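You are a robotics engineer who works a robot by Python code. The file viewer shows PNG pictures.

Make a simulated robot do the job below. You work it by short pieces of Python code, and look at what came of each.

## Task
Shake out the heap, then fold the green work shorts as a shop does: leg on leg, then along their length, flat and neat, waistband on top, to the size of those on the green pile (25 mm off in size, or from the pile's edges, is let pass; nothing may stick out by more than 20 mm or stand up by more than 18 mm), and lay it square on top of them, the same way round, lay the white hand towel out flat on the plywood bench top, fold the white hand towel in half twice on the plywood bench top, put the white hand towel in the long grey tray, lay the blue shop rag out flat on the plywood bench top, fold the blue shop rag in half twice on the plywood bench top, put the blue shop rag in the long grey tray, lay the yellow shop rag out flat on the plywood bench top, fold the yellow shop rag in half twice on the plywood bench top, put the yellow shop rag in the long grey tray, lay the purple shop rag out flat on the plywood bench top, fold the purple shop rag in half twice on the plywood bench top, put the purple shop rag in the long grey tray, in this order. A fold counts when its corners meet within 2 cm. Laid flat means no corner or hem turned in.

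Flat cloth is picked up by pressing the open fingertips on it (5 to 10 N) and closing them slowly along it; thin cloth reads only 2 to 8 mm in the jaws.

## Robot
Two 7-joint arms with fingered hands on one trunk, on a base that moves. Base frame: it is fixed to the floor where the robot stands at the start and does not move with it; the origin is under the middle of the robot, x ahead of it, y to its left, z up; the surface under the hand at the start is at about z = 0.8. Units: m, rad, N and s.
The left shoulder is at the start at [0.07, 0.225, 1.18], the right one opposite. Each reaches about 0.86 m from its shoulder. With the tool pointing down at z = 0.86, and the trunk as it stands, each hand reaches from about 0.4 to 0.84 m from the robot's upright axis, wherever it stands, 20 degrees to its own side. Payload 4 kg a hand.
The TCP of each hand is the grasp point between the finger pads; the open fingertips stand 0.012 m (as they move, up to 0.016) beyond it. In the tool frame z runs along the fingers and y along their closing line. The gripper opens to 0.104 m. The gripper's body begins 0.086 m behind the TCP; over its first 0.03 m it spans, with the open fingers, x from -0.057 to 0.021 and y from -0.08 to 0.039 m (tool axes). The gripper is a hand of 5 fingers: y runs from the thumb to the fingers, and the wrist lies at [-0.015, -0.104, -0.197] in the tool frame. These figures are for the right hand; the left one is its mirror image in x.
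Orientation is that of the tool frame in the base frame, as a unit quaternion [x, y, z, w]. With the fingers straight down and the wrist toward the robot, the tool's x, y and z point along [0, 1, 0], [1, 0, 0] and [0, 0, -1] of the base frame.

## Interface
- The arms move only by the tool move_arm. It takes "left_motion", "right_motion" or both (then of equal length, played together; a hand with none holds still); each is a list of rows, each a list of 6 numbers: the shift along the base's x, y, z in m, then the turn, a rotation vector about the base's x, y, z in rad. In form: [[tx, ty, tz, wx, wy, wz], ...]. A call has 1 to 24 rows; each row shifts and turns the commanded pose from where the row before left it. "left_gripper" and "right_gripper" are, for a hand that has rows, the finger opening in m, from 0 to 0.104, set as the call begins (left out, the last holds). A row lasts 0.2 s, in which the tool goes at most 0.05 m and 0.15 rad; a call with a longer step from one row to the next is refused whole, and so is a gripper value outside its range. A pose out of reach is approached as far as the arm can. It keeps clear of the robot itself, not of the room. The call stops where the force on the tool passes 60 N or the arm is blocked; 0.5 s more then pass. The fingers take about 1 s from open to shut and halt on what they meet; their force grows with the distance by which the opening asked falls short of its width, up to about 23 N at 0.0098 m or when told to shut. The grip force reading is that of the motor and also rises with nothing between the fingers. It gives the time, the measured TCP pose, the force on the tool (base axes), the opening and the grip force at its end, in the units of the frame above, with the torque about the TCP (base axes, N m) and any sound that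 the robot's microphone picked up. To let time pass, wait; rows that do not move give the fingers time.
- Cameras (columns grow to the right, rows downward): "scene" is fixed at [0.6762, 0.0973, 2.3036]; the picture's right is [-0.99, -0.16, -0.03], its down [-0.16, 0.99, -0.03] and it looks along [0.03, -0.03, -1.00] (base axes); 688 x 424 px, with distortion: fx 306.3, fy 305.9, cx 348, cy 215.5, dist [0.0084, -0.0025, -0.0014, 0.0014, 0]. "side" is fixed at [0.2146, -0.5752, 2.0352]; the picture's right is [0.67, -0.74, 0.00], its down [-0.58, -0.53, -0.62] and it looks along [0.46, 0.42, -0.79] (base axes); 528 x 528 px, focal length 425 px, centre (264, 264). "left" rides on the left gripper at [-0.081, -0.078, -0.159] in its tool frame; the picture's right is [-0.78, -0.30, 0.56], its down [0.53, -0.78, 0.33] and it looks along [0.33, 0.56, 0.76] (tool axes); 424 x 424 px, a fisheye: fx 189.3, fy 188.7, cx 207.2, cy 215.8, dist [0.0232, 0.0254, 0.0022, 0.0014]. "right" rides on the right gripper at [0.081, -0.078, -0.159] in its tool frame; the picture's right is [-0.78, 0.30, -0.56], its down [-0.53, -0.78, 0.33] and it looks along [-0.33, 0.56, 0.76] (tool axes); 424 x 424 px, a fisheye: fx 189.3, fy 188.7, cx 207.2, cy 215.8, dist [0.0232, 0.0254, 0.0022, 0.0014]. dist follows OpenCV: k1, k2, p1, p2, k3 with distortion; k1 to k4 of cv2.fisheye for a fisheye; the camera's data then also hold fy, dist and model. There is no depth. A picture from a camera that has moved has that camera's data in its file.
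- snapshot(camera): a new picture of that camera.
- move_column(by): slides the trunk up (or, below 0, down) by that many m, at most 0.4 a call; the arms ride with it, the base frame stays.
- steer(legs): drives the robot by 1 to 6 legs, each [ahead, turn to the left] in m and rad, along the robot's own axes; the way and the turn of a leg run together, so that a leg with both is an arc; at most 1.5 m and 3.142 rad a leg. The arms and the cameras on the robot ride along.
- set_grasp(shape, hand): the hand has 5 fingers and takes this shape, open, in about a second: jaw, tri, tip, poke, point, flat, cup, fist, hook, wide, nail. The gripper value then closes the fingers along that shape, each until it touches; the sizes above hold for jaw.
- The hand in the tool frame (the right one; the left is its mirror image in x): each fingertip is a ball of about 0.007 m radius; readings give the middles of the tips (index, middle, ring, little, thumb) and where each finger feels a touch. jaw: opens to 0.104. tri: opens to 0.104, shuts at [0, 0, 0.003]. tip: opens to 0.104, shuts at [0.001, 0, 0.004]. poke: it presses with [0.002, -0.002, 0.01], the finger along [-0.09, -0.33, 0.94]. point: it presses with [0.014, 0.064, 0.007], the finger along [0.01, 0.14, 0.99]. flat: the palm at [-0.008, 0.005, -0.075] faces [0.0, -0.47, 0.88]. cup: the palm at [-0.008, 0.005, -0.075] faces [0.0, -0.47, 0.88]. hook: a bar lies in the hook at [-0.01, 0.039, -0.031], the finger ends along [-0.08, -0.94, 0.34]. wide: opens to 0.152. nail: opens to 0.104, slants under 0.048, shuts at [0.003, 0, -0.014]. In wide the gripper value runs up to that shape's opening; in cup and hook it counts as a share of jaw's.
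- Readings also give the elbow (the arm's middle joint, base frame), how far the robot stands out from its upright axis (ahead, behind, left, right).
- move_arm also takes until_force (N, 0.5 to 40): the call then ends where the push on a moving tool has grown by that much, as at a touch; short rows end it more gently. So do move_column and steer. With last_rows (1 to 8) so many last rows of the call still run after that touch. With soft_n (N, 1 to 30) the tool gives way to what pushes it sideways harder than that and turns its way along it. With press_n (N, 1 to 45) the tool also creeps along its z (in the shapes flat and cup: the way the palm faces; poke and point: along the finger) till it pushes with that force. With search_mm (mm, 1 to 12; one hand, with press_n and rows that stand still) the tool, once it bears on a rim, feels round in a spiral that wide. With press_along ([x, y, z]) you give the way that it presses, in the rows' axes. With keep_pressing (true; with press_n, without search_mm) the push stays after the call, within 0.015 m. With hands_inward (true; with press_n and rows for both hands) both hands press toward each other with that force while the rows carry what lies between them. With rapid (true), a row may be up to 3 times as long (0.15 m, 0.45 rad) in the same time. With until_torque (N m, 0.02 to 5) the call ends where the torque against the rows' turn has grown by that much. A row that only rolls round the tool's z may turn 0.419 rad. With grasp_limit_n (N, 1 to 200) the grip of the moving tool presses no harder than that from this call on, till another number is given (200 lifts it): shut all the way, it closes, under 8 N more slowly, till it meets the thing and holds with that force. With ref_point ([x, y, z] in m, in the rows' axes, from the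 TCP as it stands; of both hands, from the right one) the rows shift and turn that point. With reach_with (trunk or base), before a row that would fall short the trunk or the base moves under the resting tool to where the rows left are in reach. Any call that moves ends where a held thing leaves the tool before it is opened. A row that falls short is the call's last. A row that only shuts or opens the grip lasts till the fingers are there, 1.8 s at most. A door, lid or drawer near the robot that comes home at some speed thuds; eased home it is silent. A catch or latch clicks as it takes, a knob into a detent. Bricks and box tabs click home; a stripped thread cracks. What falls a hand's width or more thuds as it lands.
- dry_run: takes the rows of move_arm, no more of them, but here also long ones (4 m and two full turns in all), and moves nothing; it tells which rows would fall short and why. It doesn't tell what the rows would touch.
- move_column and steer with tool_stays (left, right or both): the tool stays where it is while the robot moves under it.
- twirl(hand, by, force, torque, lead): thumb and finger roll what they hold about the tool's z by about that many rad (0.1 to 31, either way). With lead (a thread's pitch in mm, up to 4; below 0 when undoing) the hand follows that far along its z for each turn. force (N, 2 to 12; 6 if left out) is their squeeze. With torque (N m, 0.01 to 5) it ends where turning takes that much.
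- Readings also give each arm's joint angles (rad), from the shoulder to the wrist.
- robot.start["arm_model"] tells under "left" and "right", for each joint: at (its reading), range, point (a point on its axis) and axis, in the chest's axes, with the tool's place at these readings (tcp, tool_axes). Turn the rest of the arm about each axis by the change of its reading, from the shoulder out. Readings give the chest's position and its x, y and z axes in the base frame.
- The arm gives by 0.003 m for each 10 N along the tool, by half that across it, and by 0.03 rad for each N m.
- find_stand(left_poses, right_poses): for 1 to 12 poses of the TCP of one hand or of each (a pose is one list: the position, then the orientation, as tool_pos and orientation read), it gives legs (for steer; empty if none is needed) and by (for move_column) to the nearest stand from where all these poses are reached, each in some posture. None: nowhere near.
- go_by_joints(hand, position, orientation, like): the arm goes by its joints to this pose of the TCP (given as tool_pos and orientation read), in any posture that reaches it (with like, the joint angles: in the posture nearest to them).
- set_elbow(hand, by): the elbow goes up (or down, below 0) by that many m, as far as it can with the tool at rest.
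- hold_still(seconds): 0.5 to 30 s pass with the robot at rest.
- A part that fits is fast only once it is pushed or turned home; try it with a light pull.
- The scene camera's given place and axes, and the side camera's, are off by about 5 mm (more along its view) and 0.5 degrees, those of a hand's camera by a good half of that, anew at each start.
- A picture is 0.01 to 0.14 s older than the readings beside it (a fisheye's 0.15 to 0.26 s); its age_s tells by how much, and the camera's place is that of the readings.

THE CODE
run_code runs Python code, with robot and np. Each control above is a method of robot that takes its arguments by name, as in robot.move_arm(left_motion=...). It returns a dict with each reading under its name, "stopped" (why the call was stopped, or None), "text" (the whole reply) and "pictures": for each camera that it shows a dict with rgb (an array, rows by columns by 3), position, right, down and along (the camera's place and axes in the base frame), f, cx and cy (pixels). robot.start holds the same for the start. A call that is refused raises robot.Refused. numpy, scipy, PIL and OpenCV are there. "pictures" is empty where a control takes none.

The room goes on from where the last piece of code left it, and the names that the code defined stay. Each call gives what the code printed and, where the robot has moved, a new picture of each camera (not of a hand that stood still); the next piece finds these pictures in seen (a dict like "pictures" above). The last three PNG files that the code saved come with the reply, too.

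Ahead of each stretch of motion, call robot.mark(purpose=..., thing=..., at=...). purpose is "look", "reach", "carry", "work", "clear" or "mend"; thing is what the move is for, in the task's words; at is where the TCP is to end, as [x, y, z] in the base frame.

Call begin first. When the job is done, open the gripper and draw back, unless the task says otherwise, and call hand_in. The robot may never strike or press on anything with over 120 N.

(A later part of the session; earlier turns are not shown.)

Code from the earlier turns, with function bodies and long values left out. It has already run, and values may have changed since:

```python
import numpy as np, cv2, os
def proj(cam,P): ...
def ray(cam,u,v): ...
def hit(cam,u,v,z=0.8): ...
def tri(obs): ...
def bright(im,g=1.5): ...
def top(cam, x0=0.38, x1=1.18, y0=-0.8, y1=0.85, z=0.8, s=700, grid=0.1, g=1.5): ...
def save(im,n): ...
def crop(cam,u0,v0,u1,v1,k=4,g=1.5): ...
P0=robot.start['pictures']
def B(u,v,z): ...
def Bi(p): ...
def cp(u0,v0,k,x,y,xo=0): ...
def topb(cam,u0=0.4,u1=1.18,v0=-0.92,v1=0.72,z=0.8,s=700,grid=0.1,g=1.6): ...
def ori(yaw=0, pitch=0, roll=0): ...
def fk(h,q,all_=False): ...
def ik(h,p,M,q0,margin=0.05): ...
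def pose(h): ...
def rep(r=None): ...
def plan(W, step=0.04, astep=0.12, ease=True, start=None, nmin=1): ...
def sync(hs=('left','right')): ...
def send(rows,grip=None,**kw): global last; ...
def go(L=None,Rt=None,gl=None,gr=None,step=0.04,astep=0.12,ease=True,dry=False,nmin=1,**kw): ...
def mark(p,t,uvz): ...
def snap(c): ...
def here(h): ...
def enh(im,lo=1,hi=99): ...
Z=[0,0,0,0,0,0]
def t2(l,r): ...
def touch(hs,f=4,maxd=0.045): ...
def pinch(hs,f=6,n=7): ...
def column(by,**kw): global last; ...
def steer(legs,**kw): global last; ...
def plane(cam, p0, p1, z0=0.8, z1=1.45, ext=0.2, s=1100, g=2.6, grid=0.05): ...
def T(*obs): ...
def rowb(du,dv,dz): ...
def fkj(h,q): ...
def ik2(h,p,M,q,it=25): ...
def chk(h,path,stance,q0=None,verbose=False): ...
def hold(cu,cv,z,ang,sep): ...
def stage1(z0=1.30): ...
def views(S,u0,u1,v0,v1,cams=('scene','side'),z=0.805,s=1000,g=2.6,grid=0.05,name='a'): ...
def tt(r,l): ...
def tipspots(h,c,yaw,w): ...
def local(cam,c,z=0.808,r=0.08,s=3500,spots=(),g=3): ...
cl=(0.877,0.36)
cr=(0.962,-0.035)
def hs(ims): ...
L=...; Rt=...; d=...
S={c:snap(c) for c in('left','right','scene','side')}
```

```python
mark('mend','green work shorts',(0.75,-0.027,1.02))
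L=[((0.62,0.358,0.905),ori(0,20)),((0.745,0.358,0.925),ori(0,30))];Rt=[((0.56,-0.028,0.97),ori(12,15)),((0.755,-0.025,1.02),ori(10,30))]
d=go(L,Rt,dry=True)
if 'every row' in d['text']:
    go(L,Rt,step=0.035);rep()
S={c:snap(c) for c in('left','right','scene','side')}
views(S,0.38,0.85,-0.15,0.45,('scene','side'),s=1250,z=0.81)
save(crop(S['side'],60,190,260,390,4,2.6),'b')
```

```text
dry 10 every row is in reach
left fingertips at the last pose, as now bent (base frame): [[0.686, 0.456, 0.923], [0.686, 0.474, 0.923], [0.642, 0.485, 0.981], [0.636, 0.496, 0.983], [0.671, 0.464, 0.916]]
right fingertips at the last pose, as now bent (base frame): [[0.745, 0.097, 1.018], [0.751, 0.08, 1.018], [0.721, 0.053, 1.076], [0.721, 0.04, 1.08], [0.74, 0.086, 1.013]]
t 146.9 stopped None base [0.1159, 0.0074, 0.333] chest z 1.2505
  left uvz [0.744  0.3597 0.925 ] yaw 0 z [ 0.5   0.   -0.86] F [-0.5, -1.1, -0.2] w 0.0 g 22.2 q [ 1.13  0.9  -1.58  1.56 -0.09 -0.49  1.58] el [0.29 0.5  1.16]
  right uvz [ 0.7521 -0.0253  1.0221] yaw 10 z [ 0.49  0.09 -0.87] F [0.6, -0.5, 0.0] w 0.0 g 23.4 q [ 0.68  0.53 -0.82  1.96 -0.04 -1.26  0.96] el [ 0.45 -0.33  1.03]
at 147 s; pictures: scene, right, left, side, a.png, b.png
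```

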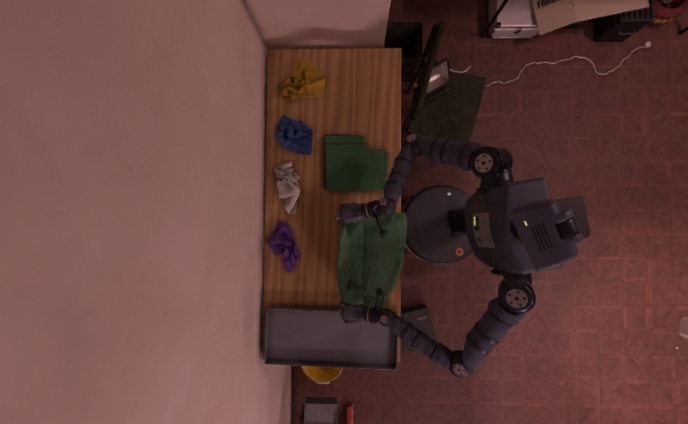

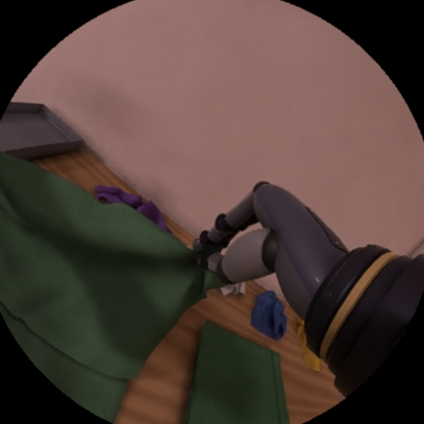

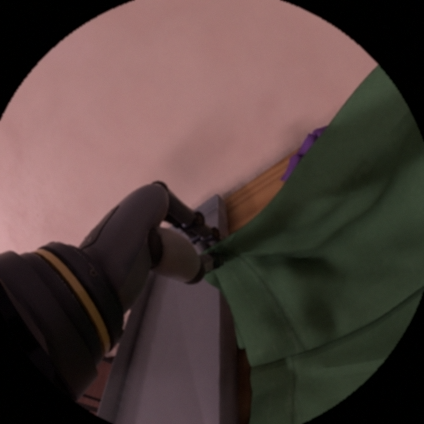

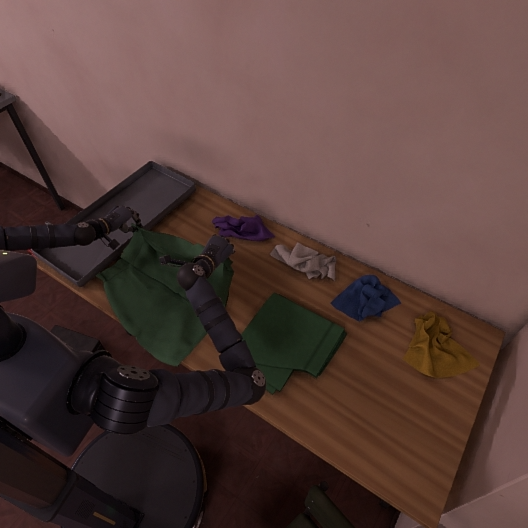

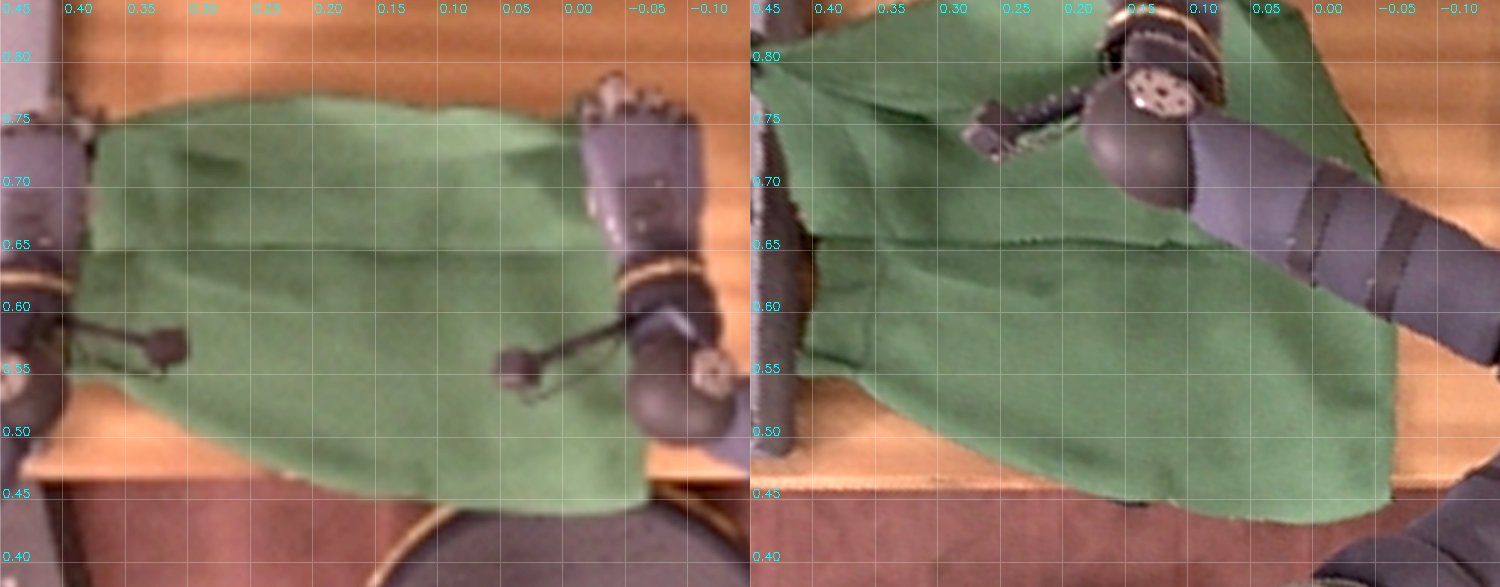

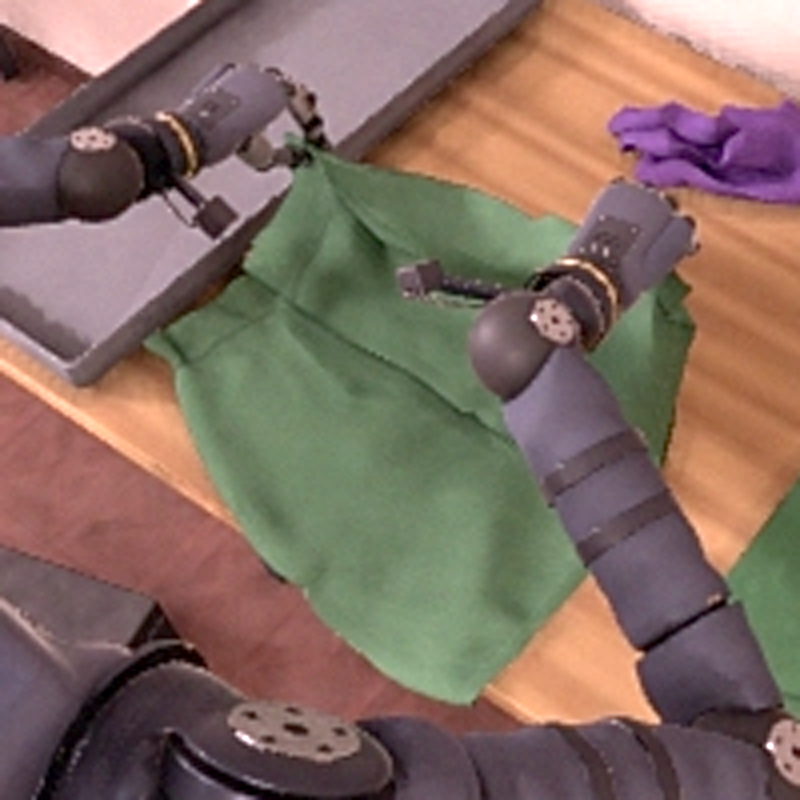

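```python
L=[((0.79,0.358,0.965),ori(0,25))];Rt=[((0.82,-0.023,1.05),ori(10,25))]
d=go(L,Rt,dry=True)
if 'every row' in d['text']:
    go(L,Rt,step=0.02);rep()
S={c:snap(c) for c in('left','right','scene','side')}
views(S,0.38,0.88,-0.15,0.45,('scene','left'),s=1250,z=0.805)
save(crop(S['side'],60,190,260,390,4,2.6),'b')
```

```text
dry 2 every row is in reach
left fingertips at the last pose, as now bent (base frame): [[0.731, 0.463, 0.963], [0.73, 0.481, 0.962], [0.691, 0.492, 1.024], [0.686, 0.504, 1.027], [0.715, 0.471, 0.957]]
right fingertips at the last pose, as now bent (base frame): [[0.809, 0.108, 1.048], [0.815, 0.091, 1.048], [0.79, 0.066, 1.11], [0.79, 0.053, 1.113], [0.803, 0.097, 1.044]]
t 149.0 stopped None base [0.1159, 0.0074, 0.333] chest z 1.2503
  left uvz [0.7891 0.3583 0.9672] yaw 0 z [ 0.42  0.   -0.91] F [-0.6, -0.5, -0.8] w 0.0 g 23.1 q [ 1.43  0.79 -1.81  1.42  0.34 -0.44  1.38] el [0.34 0.48 1.21]
  right uvz [ 0.8177 -0.022   1.0528] yaw 10 z [ 0.42  0.08 -0.9 ] F [0.2, 0.1, -1.2] w 0.0 g 23.3 q [ 0.88  0.47 -0.79  1.71  0.17 -1.23  0.83] el [ 0.49 -0.31  1.07]
at 149 s; pictures: scene, right, left, side, a.png, b.png
```

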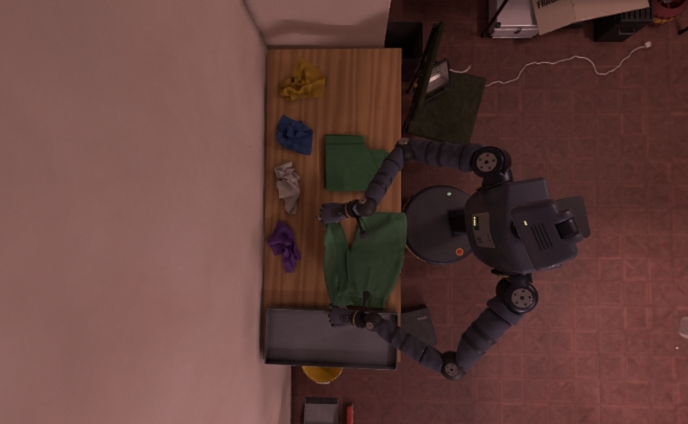

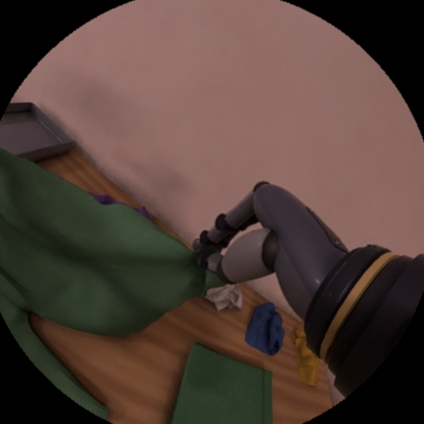

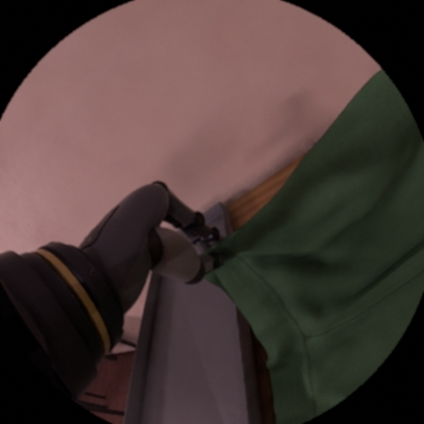

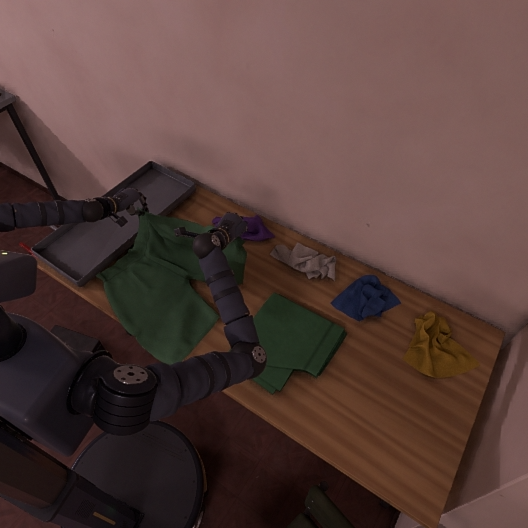

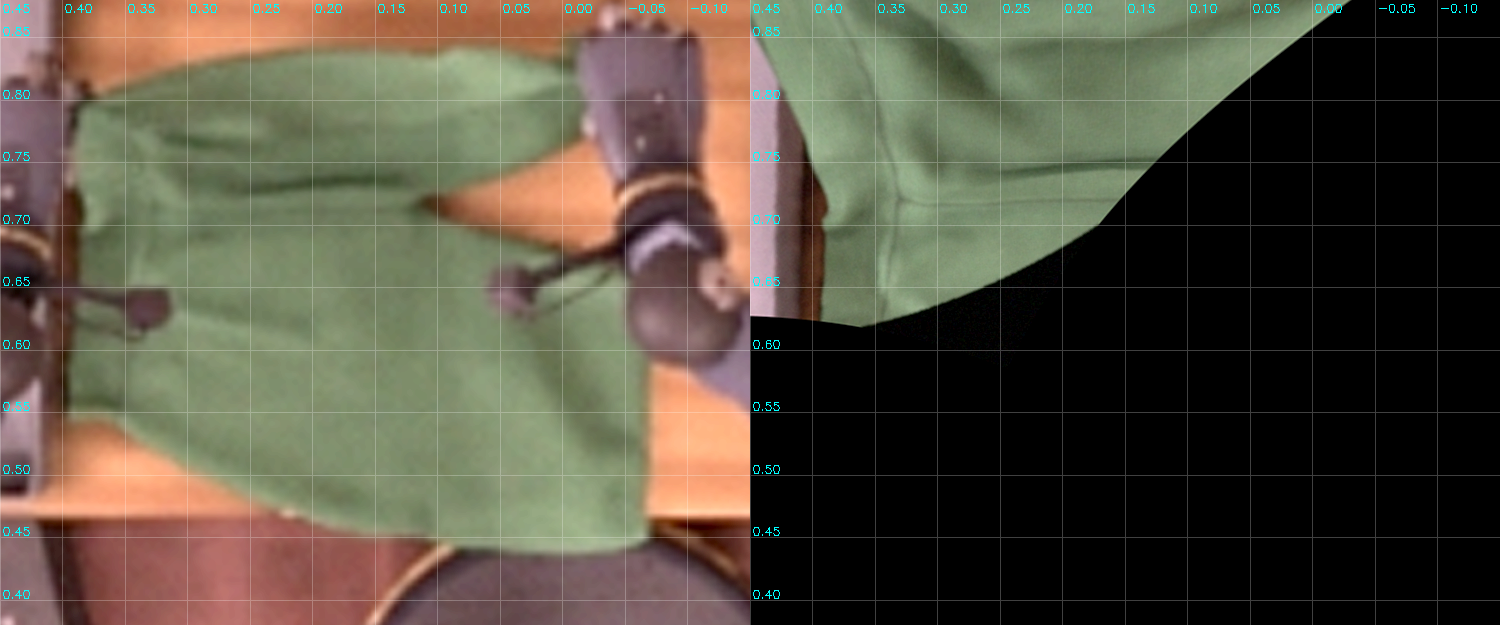

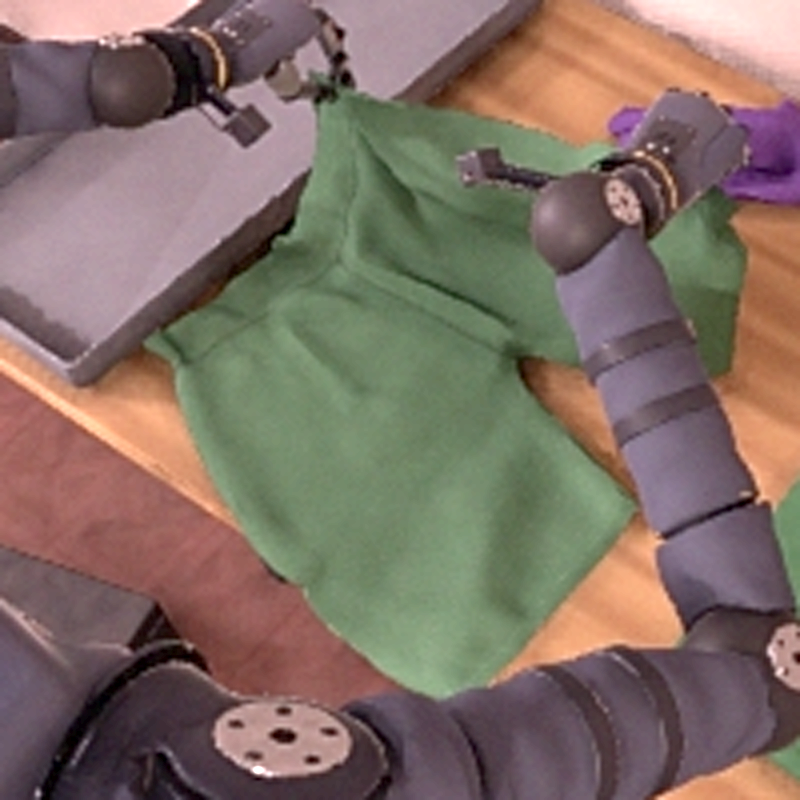

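```python
mark('work','green work shorts',(0.47,-0.025,0.84))
L=[((0.716,0.355,0.968),ori(0,45))];Rt=[((0.705,-0.02,1.048),ori(10,45))]
d=go(L,Rt,dry=True)
if 'every row' in d['text']:
    go(L,Rt,step=0.03)
    steer([[-0.13,0]],tool_stays='both');rep()
    L=[((0.61,0.355,0.925),ori(0,58))];Rt=[((0.56,-0.02,0.975),ori(14,58))]
    d=go(L+[((0.565,0.358,0.84),ori(0,55))],Rt+[((0.47,-0.025,0.845),ori(14,55))],dry=True)
    if 'every row' in d['text']:
        go(L,Rt,step=0.035);rep()
S={c:snap(c) for c in('left','right','scene','side')}
views(S,0.38,0.85,-0.15,0.45,('scene','side'),s=1250,z=0.81)
save(crop(S['side'],60,190,260,390,4,2.6),'b')
```

```text
dry 4 every row is in reach
left fingertips at the last pose, as now bent (base frame): [[0.659, 0.449, 0.967], [0.658, 0.467, 0.968], [0.601, 0.475, 1.013], [0.595, 0.487, 1.014], [0.646, 0.457, 0.957]]
right fingertips at the last pose, as now bent (base frame): [[0.696, 0.094, 1.047], [0.702, 0.077, 1.047], [0.659, 0.046, 1.093], [0.658, 0.033, 1.095], [0.692, 0.084, 1.04]]
base uv [-0.011 -0.033] heading 10.3 None
t 153.9 stopped None base [-0.0062, -0.0346, 0.33] chest z 1.25
  left uvz [0.7136 0.3543 0.9697] yaw 0 z [ 0.71  0.01 -0.71] F [0.4, -0.4, -0.7] w 0.0 g 23.1 q [ 1.02  0.69 -1.29  1.16 -0.67 -0.29  1.94] el [0.21 0.43 1.12]
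  right uvz [ 0.7022 -0.0206  1.0494] yaw 10 z [ 0.7   0.13 -0.71] F [-0.6, 0.5, -0.5] w 0.0 g 23.2 q [ 0.74  0.43 -0.85  1.7  -0.33 -0.97  1.09] el [ 0.33 -0.32  1.03]
dry 9 every row is in reach
left fingertips at the last pose, as now bent (base frame): [[0.511, 0.43, 0.838], [0.511, 0.448, 0.839], [0.447, 0.456, 0.874], [0.44, 0.467, 0.875], [0.501, 0.438, 0.827]]
right fingertips at the last pose, as now bent (base frame): [[0.467, 0.055, 0.843], [0.474, 0.039, 0.843], [0.427, 0.001, 0.88], [0.426, -0.011, 0.881], [0.465, 0.045, 0.835]]
t 155.6 stopped None base [-0.006, -0.0345, 0.33] chest z 1.2501
  left uvz [0.6098 0.3563 0.9235] yaw 0 z [ 0.85 -0.01 -0.53] F [-0.2, -0.5, -1.3] w 0.0 g 23.3 q [ 0.56  0.81 -1.01  1.41 -1.51 -0.53  2.52] el [0.11 0.45 1.06]
  right uvz [ 0.56   -0.0192  0.9737] yaw 14 z [ 0.82  0.21 -0.53] F [-0.5, 0.6, -0.3] w 0.0 g 22.9 q [ 0.28  0.5  -0.91  1.95 -1.05 -0.91  1.48] el [ 0.21 -0.37  0.97]
at 156 s; pictures: scene, right, left, side, a.png, b.png
```

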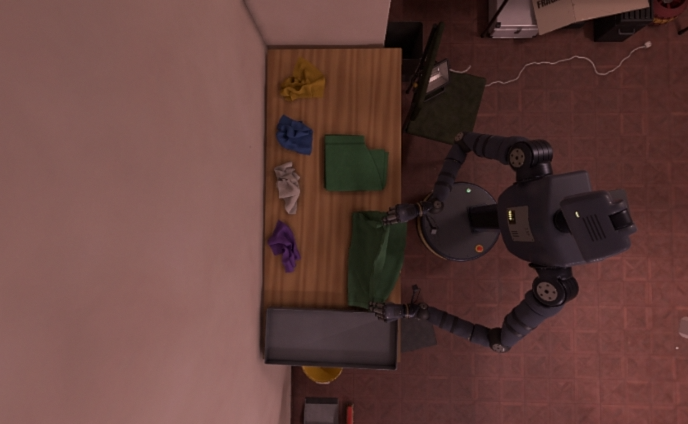

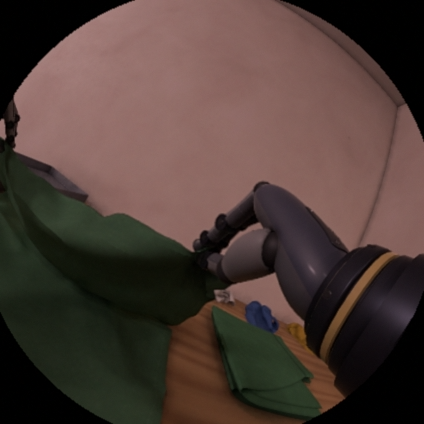

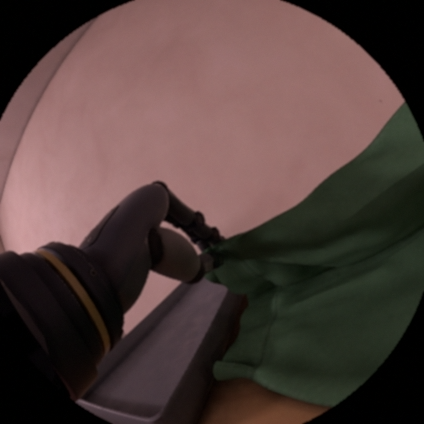

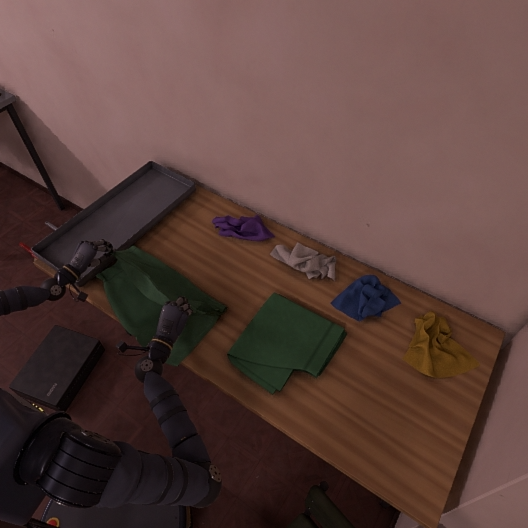

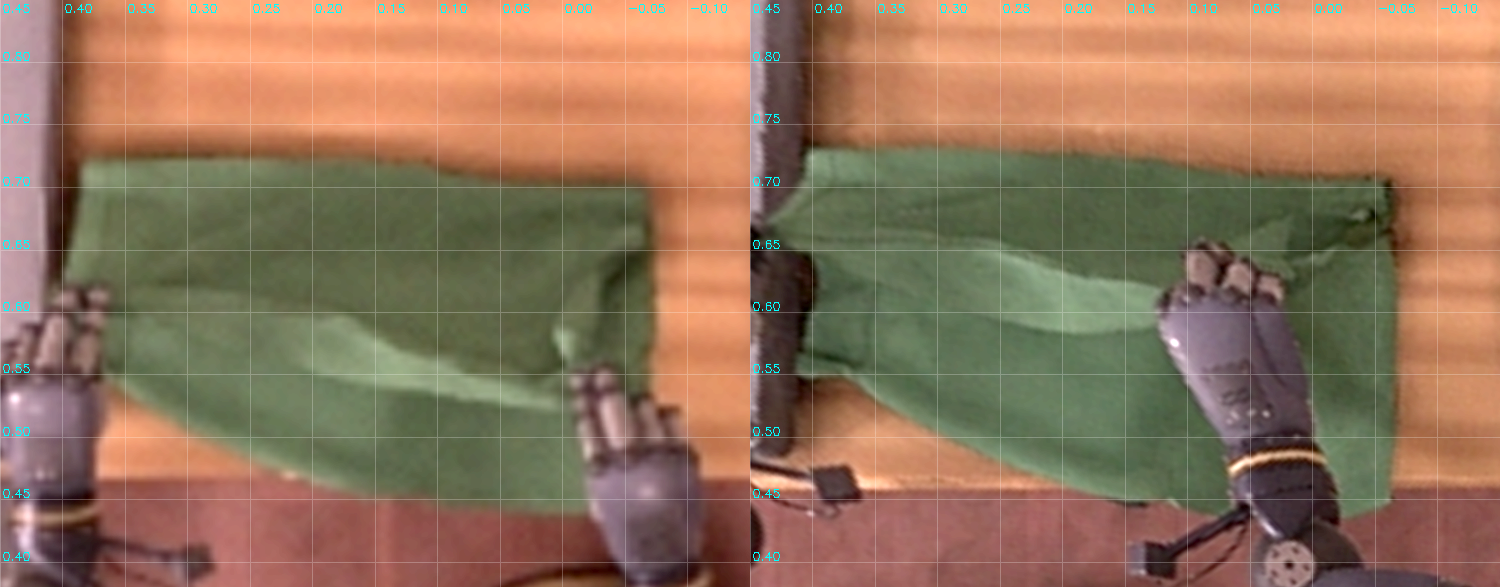

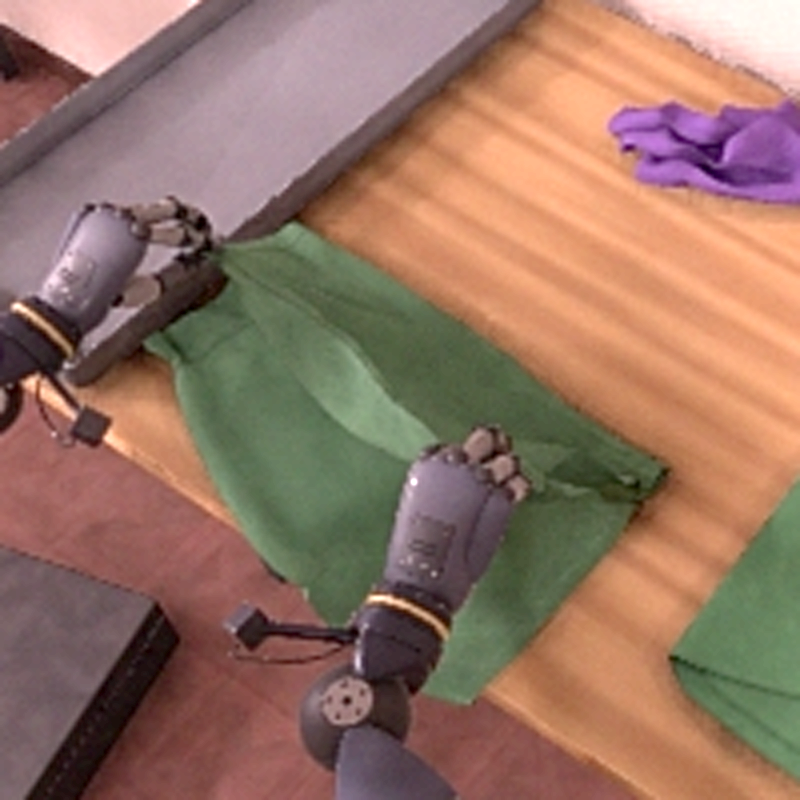

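```python
L=[((0.575,0.355,0.875),ori(8,52)),((0.56,0.356,0.845),ori(10,45))];Rt=[((0.495,-0.026,0.905),ori(12,58)),((0.462,-0.03,0.842),ori(12,55))]
d=go(L,Rt,dry=True)
if 'every row' in d['text']:
    go(L,Rt,step=0.035);rep()
S={c:snap(c) for c in('left','right','scene','side')}
views(S,0.38,0.85,-0.15,0.45,('scene','side'),s=1250,z=0.81)
save(crop(S['side'],60,190,260,390,4,2.6),'b')
```

```text
dry 6 every row is in reach
left fingertips at the last pose, as now bent (base frame): [[0.508, 0.428, 0.843], [0.505, 0.446, 0.843], [0.446, 0.444, 0.889], [0.438, 0.454, 0.89], [0.494, 0.434, 0.833]]
right fingertips at the last pose, as now bent (base frame): [[0.46, 0.05, 0.84], [0.467, 0.033, 0.84], [0.418, -0.004, 0.877], [0.417, -0.016, 0.878], [0.458, 0.039, 0.832]]
t 158.0 stopped None base [-0.006, -0.0345, 0.33] chest z 1.2496
  left uvz [0.561  0.3576 0.8445] yaw 10 z [ 0.7   0.12 -0.7 ] F [0.3, -0.7, 0.3] w 0.0 g 23.0 q [ 0.42  0.8  -0.98  1.51 -1.   -0.63  2.01] el [0.08 0.44 1.03]
  right uvz [ 0.4628 -0.0298  0.8418] yaw 12 z [ 0.8   0.17 -0.57] F [0.9, 1.3, -0.5] w 0.0 g 23.0 q [ 0.04  0.47 -1.05  1.77 -1.47 -1.03  1.81] el [ 0.14 -0.37  0.95]
at 158 s; pictures: scene, right, left, side, a.png, b.png
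```

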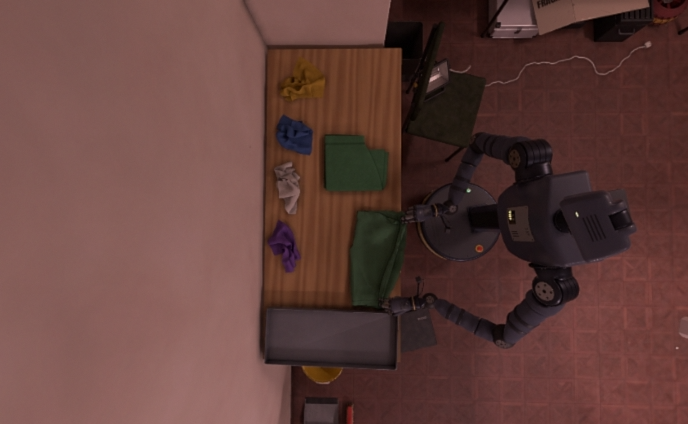

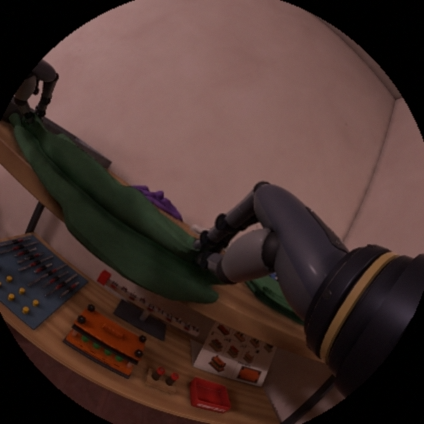

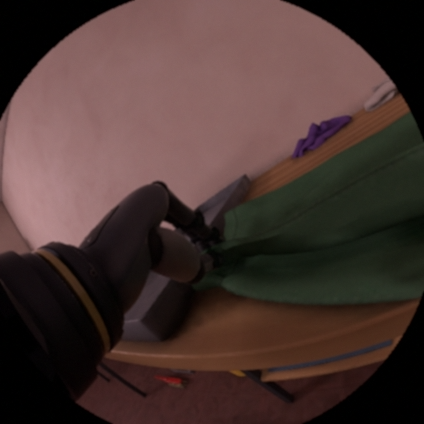

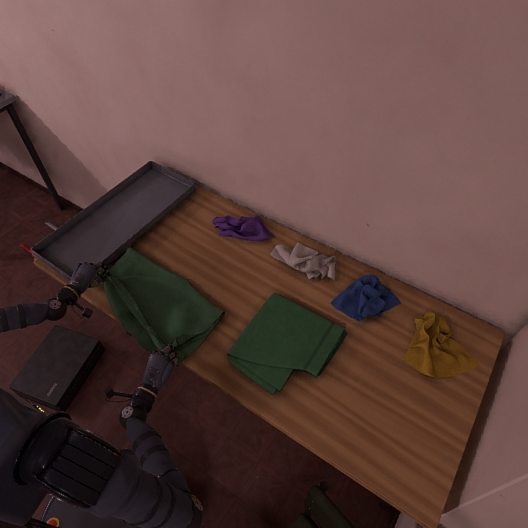

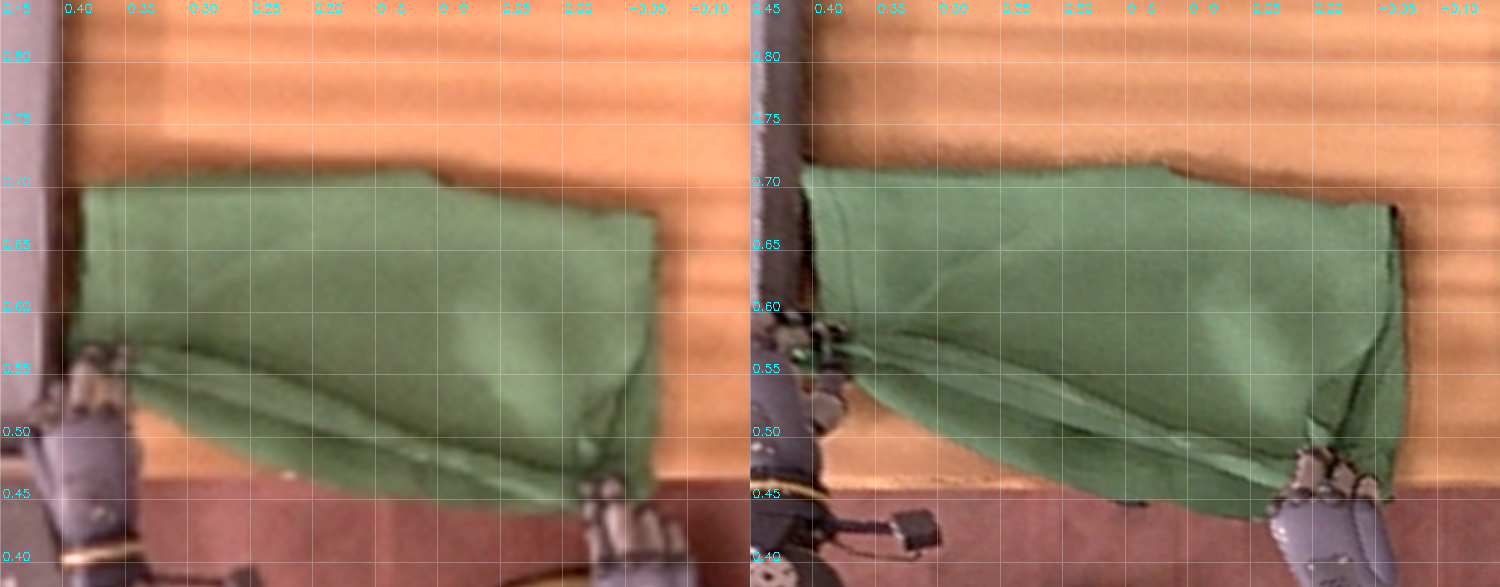

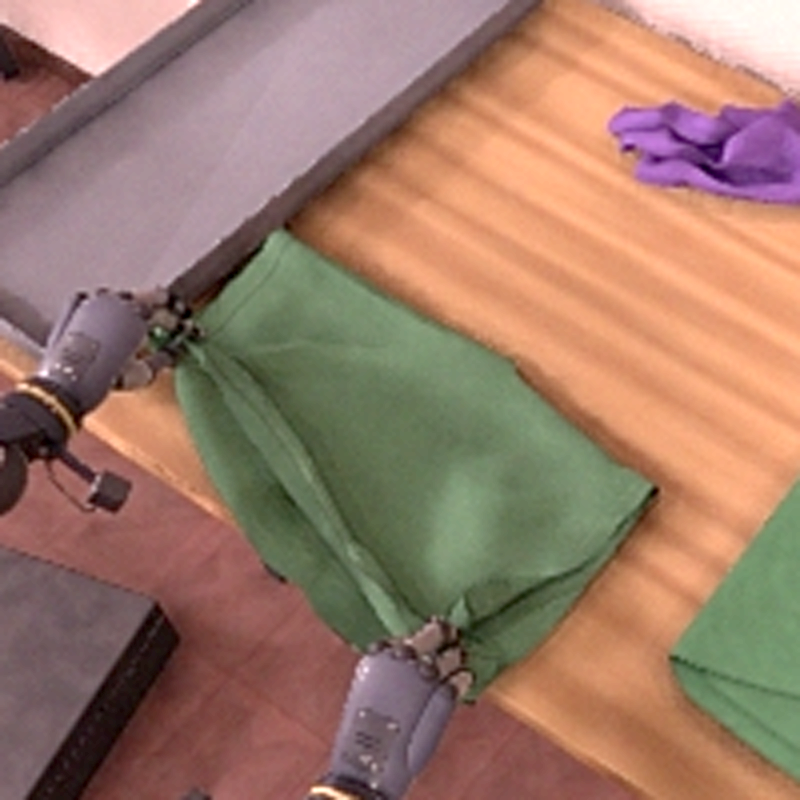

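```python
mark('clear','green work shorts',(0.42,-0.04,0.9))
go([((0.556,0.352,0.838),None)],[((0.455,-0.025,0.835),None)],step=0.01)
send({'left':[Z]*3,'right':[Z]*3},{'left':0.025,'right':0.025})
go([((0.525,0.345,0.865),None),((0.51,0.33,0.92),ori(5,25))],[((0.425,-0.035,0.855),None),((0.44,-0.06,0.92),ori(15,25))],step=0.03);rep()
S={c:snap(c) for c in('left','right','scene','side')}
views(S,0.38,0.85,-0.15,0.45,('scene','side'),s=1250,z=0.81)
save(crop(S['side'],60,190,260,390,4,2.6),'b')
```

```text
t 162.3 stopped None base [-0.0061, -0.0345, 0.33] chest z 1.2498
  left uvz [0.5111 0.3303 0.9191] yaw 5 z [ 0.43  0.03 -0.9 ] F [-0.1, 0.3, -0.1] w 0.0271 g 0.1 q [ 0.71  1.08 -1.16  1.94  0.02 -0.74  1.32] el [0.08 0.5  1.12]
  right uvz [ 0.4422 -0.0585  0.9202] yaw 15 z [ 0.41  0.11 -0.91] F [-1.2, 0.5, -0.5] w 0.0267 g 0.0 q [ 0.15  0.61 -0.88  2.33 -0.4  -1.28  1.02] el [ 0.18 -0.41  0.98]
at 162 s; pictures: scene, right, left, side, a.png, b.png
```

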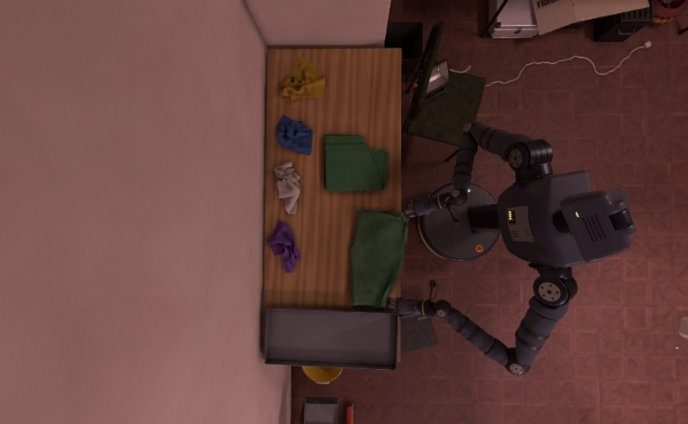

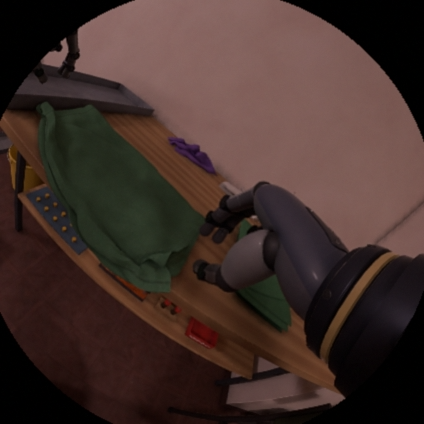

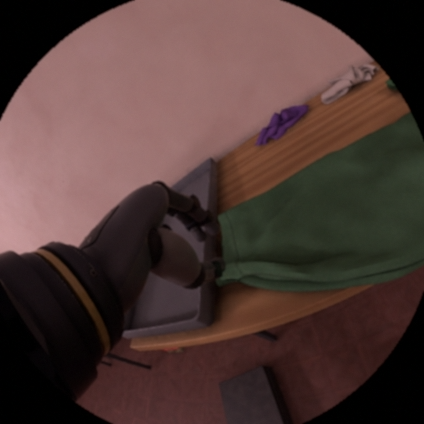

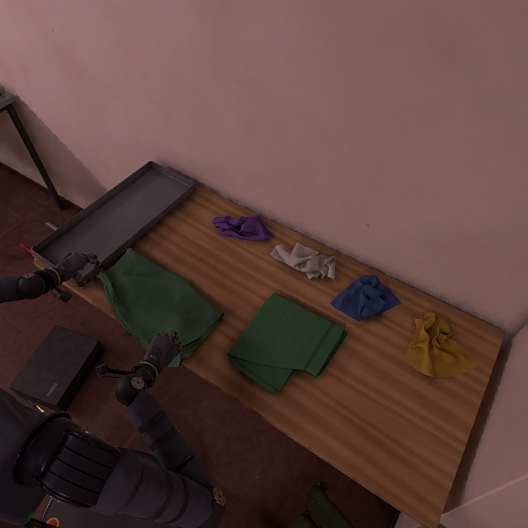

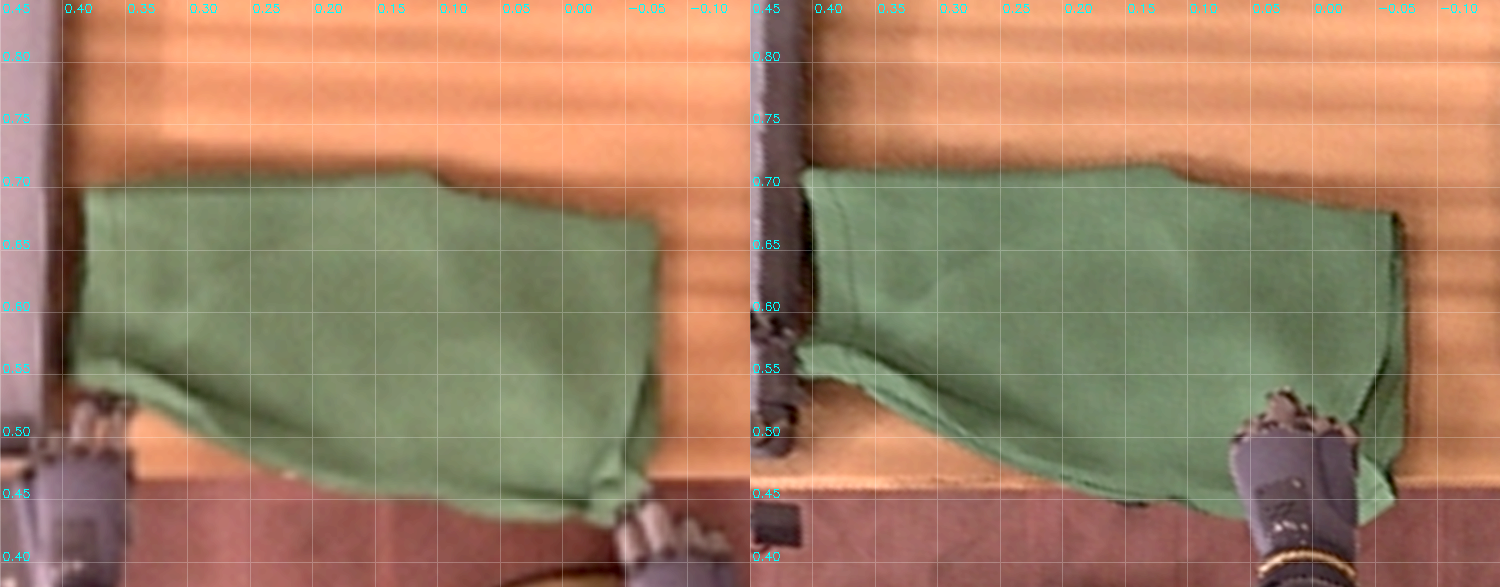

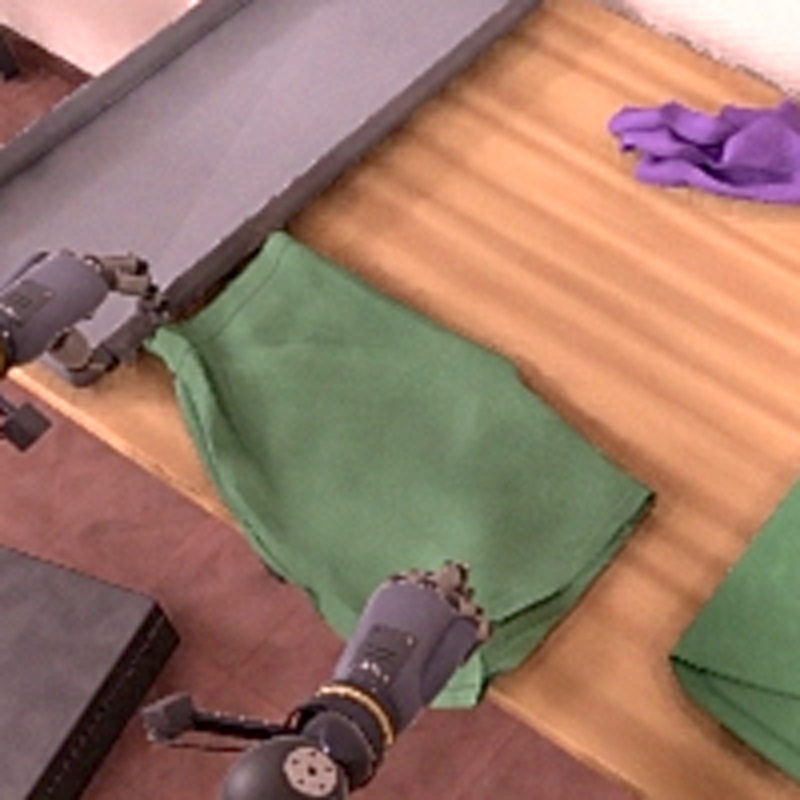

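```python
save(crop(S['right'],20,90,230,310,5,3),'a');save(crop(S['left'],200,100,424,320,5,3),'b')
save(hs([topb(c,0.5,0.9,-0.5,-0.12,z=0.82,s=1300,g=2.6,grid=0.05) for c in (P0['scene'],S['scene'],S['side'])]),'c')
```

```text
at 162 s; pictures: a.png, b.png, c.png
```

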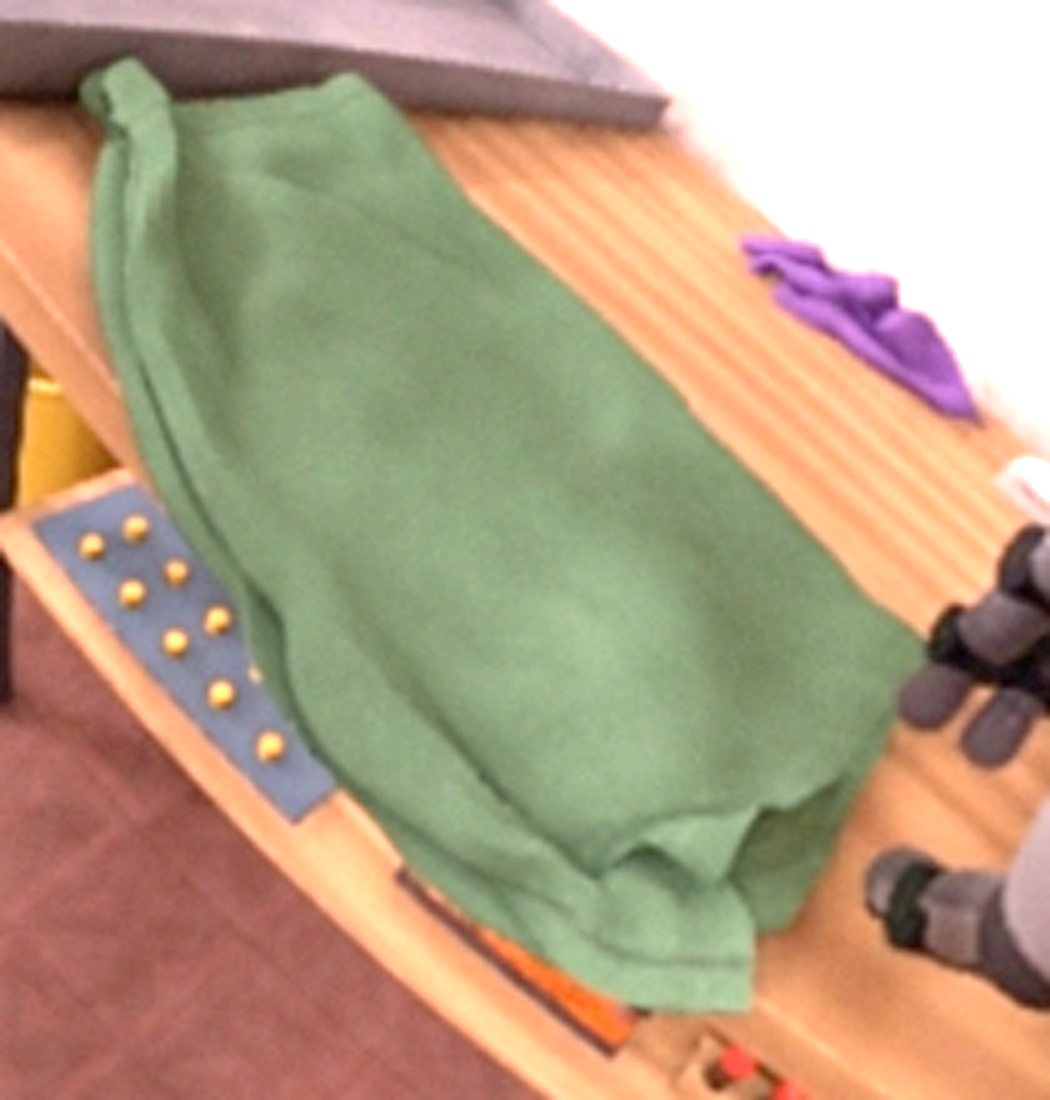

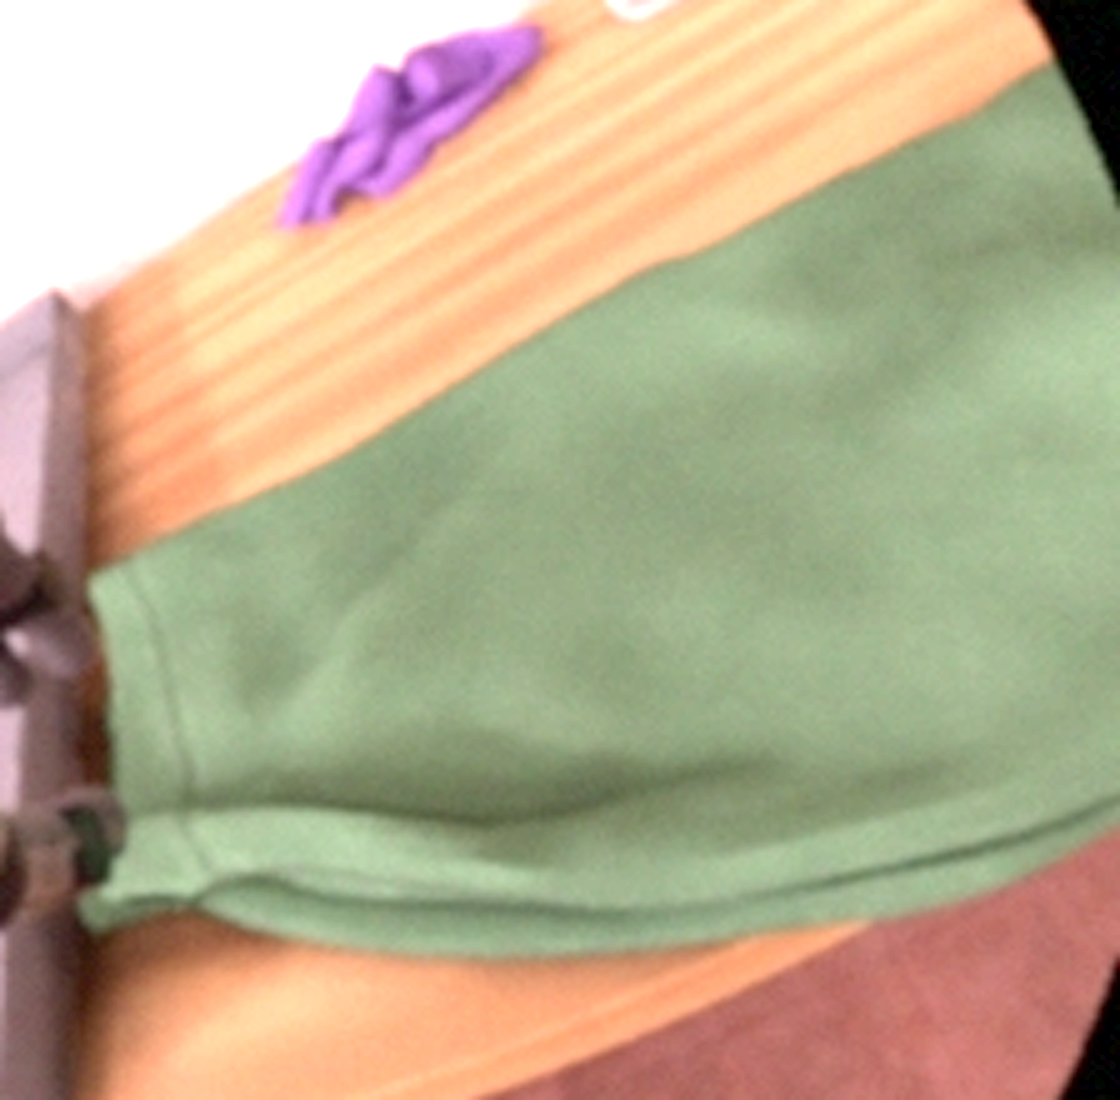

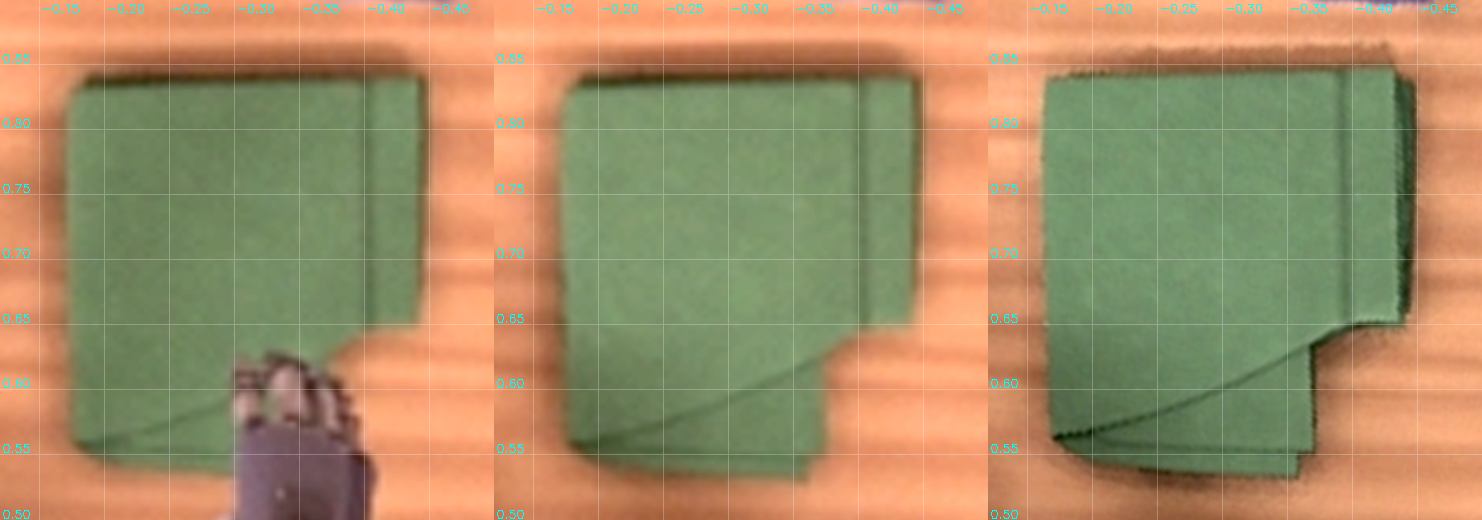

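```python
save(hs([topb(S[c],0.40,0.72,-0.14,0.12,z=0.815,s=2200,g=2.8,grid=0.02) for c in ('right','scene')]),'a')
for n,p in [('pucker top',(757,808)),('pucker l',(645,830)),('corner',(750,1005)),('mid',(718,885))]:
    print(n,[Bi(hit(S['right'],*cp(20,90,5,*p),z)).round(3)[:2] for z in (0.805,0.82,0.835)])
```

```text
pucker top [array([ 0.533, -0.046]), array([ 0.517, -0.044]), array([ 0.501, -0.042])]
pucker l [array([ 0.491, -0.021]), array([ 0.478, -0.021]), array([ 0.464, -0.021])]
corner [array([ 0.463, -0.078]), array([ 0.451, -0.074]), array([ 0.44, -0.07])]
mid [array([ 0.493, -0.05 ]), array([ 0.48 , -0.048]), array([ 0.466, -0.046])]
at 162 s; pictures: a.png
```

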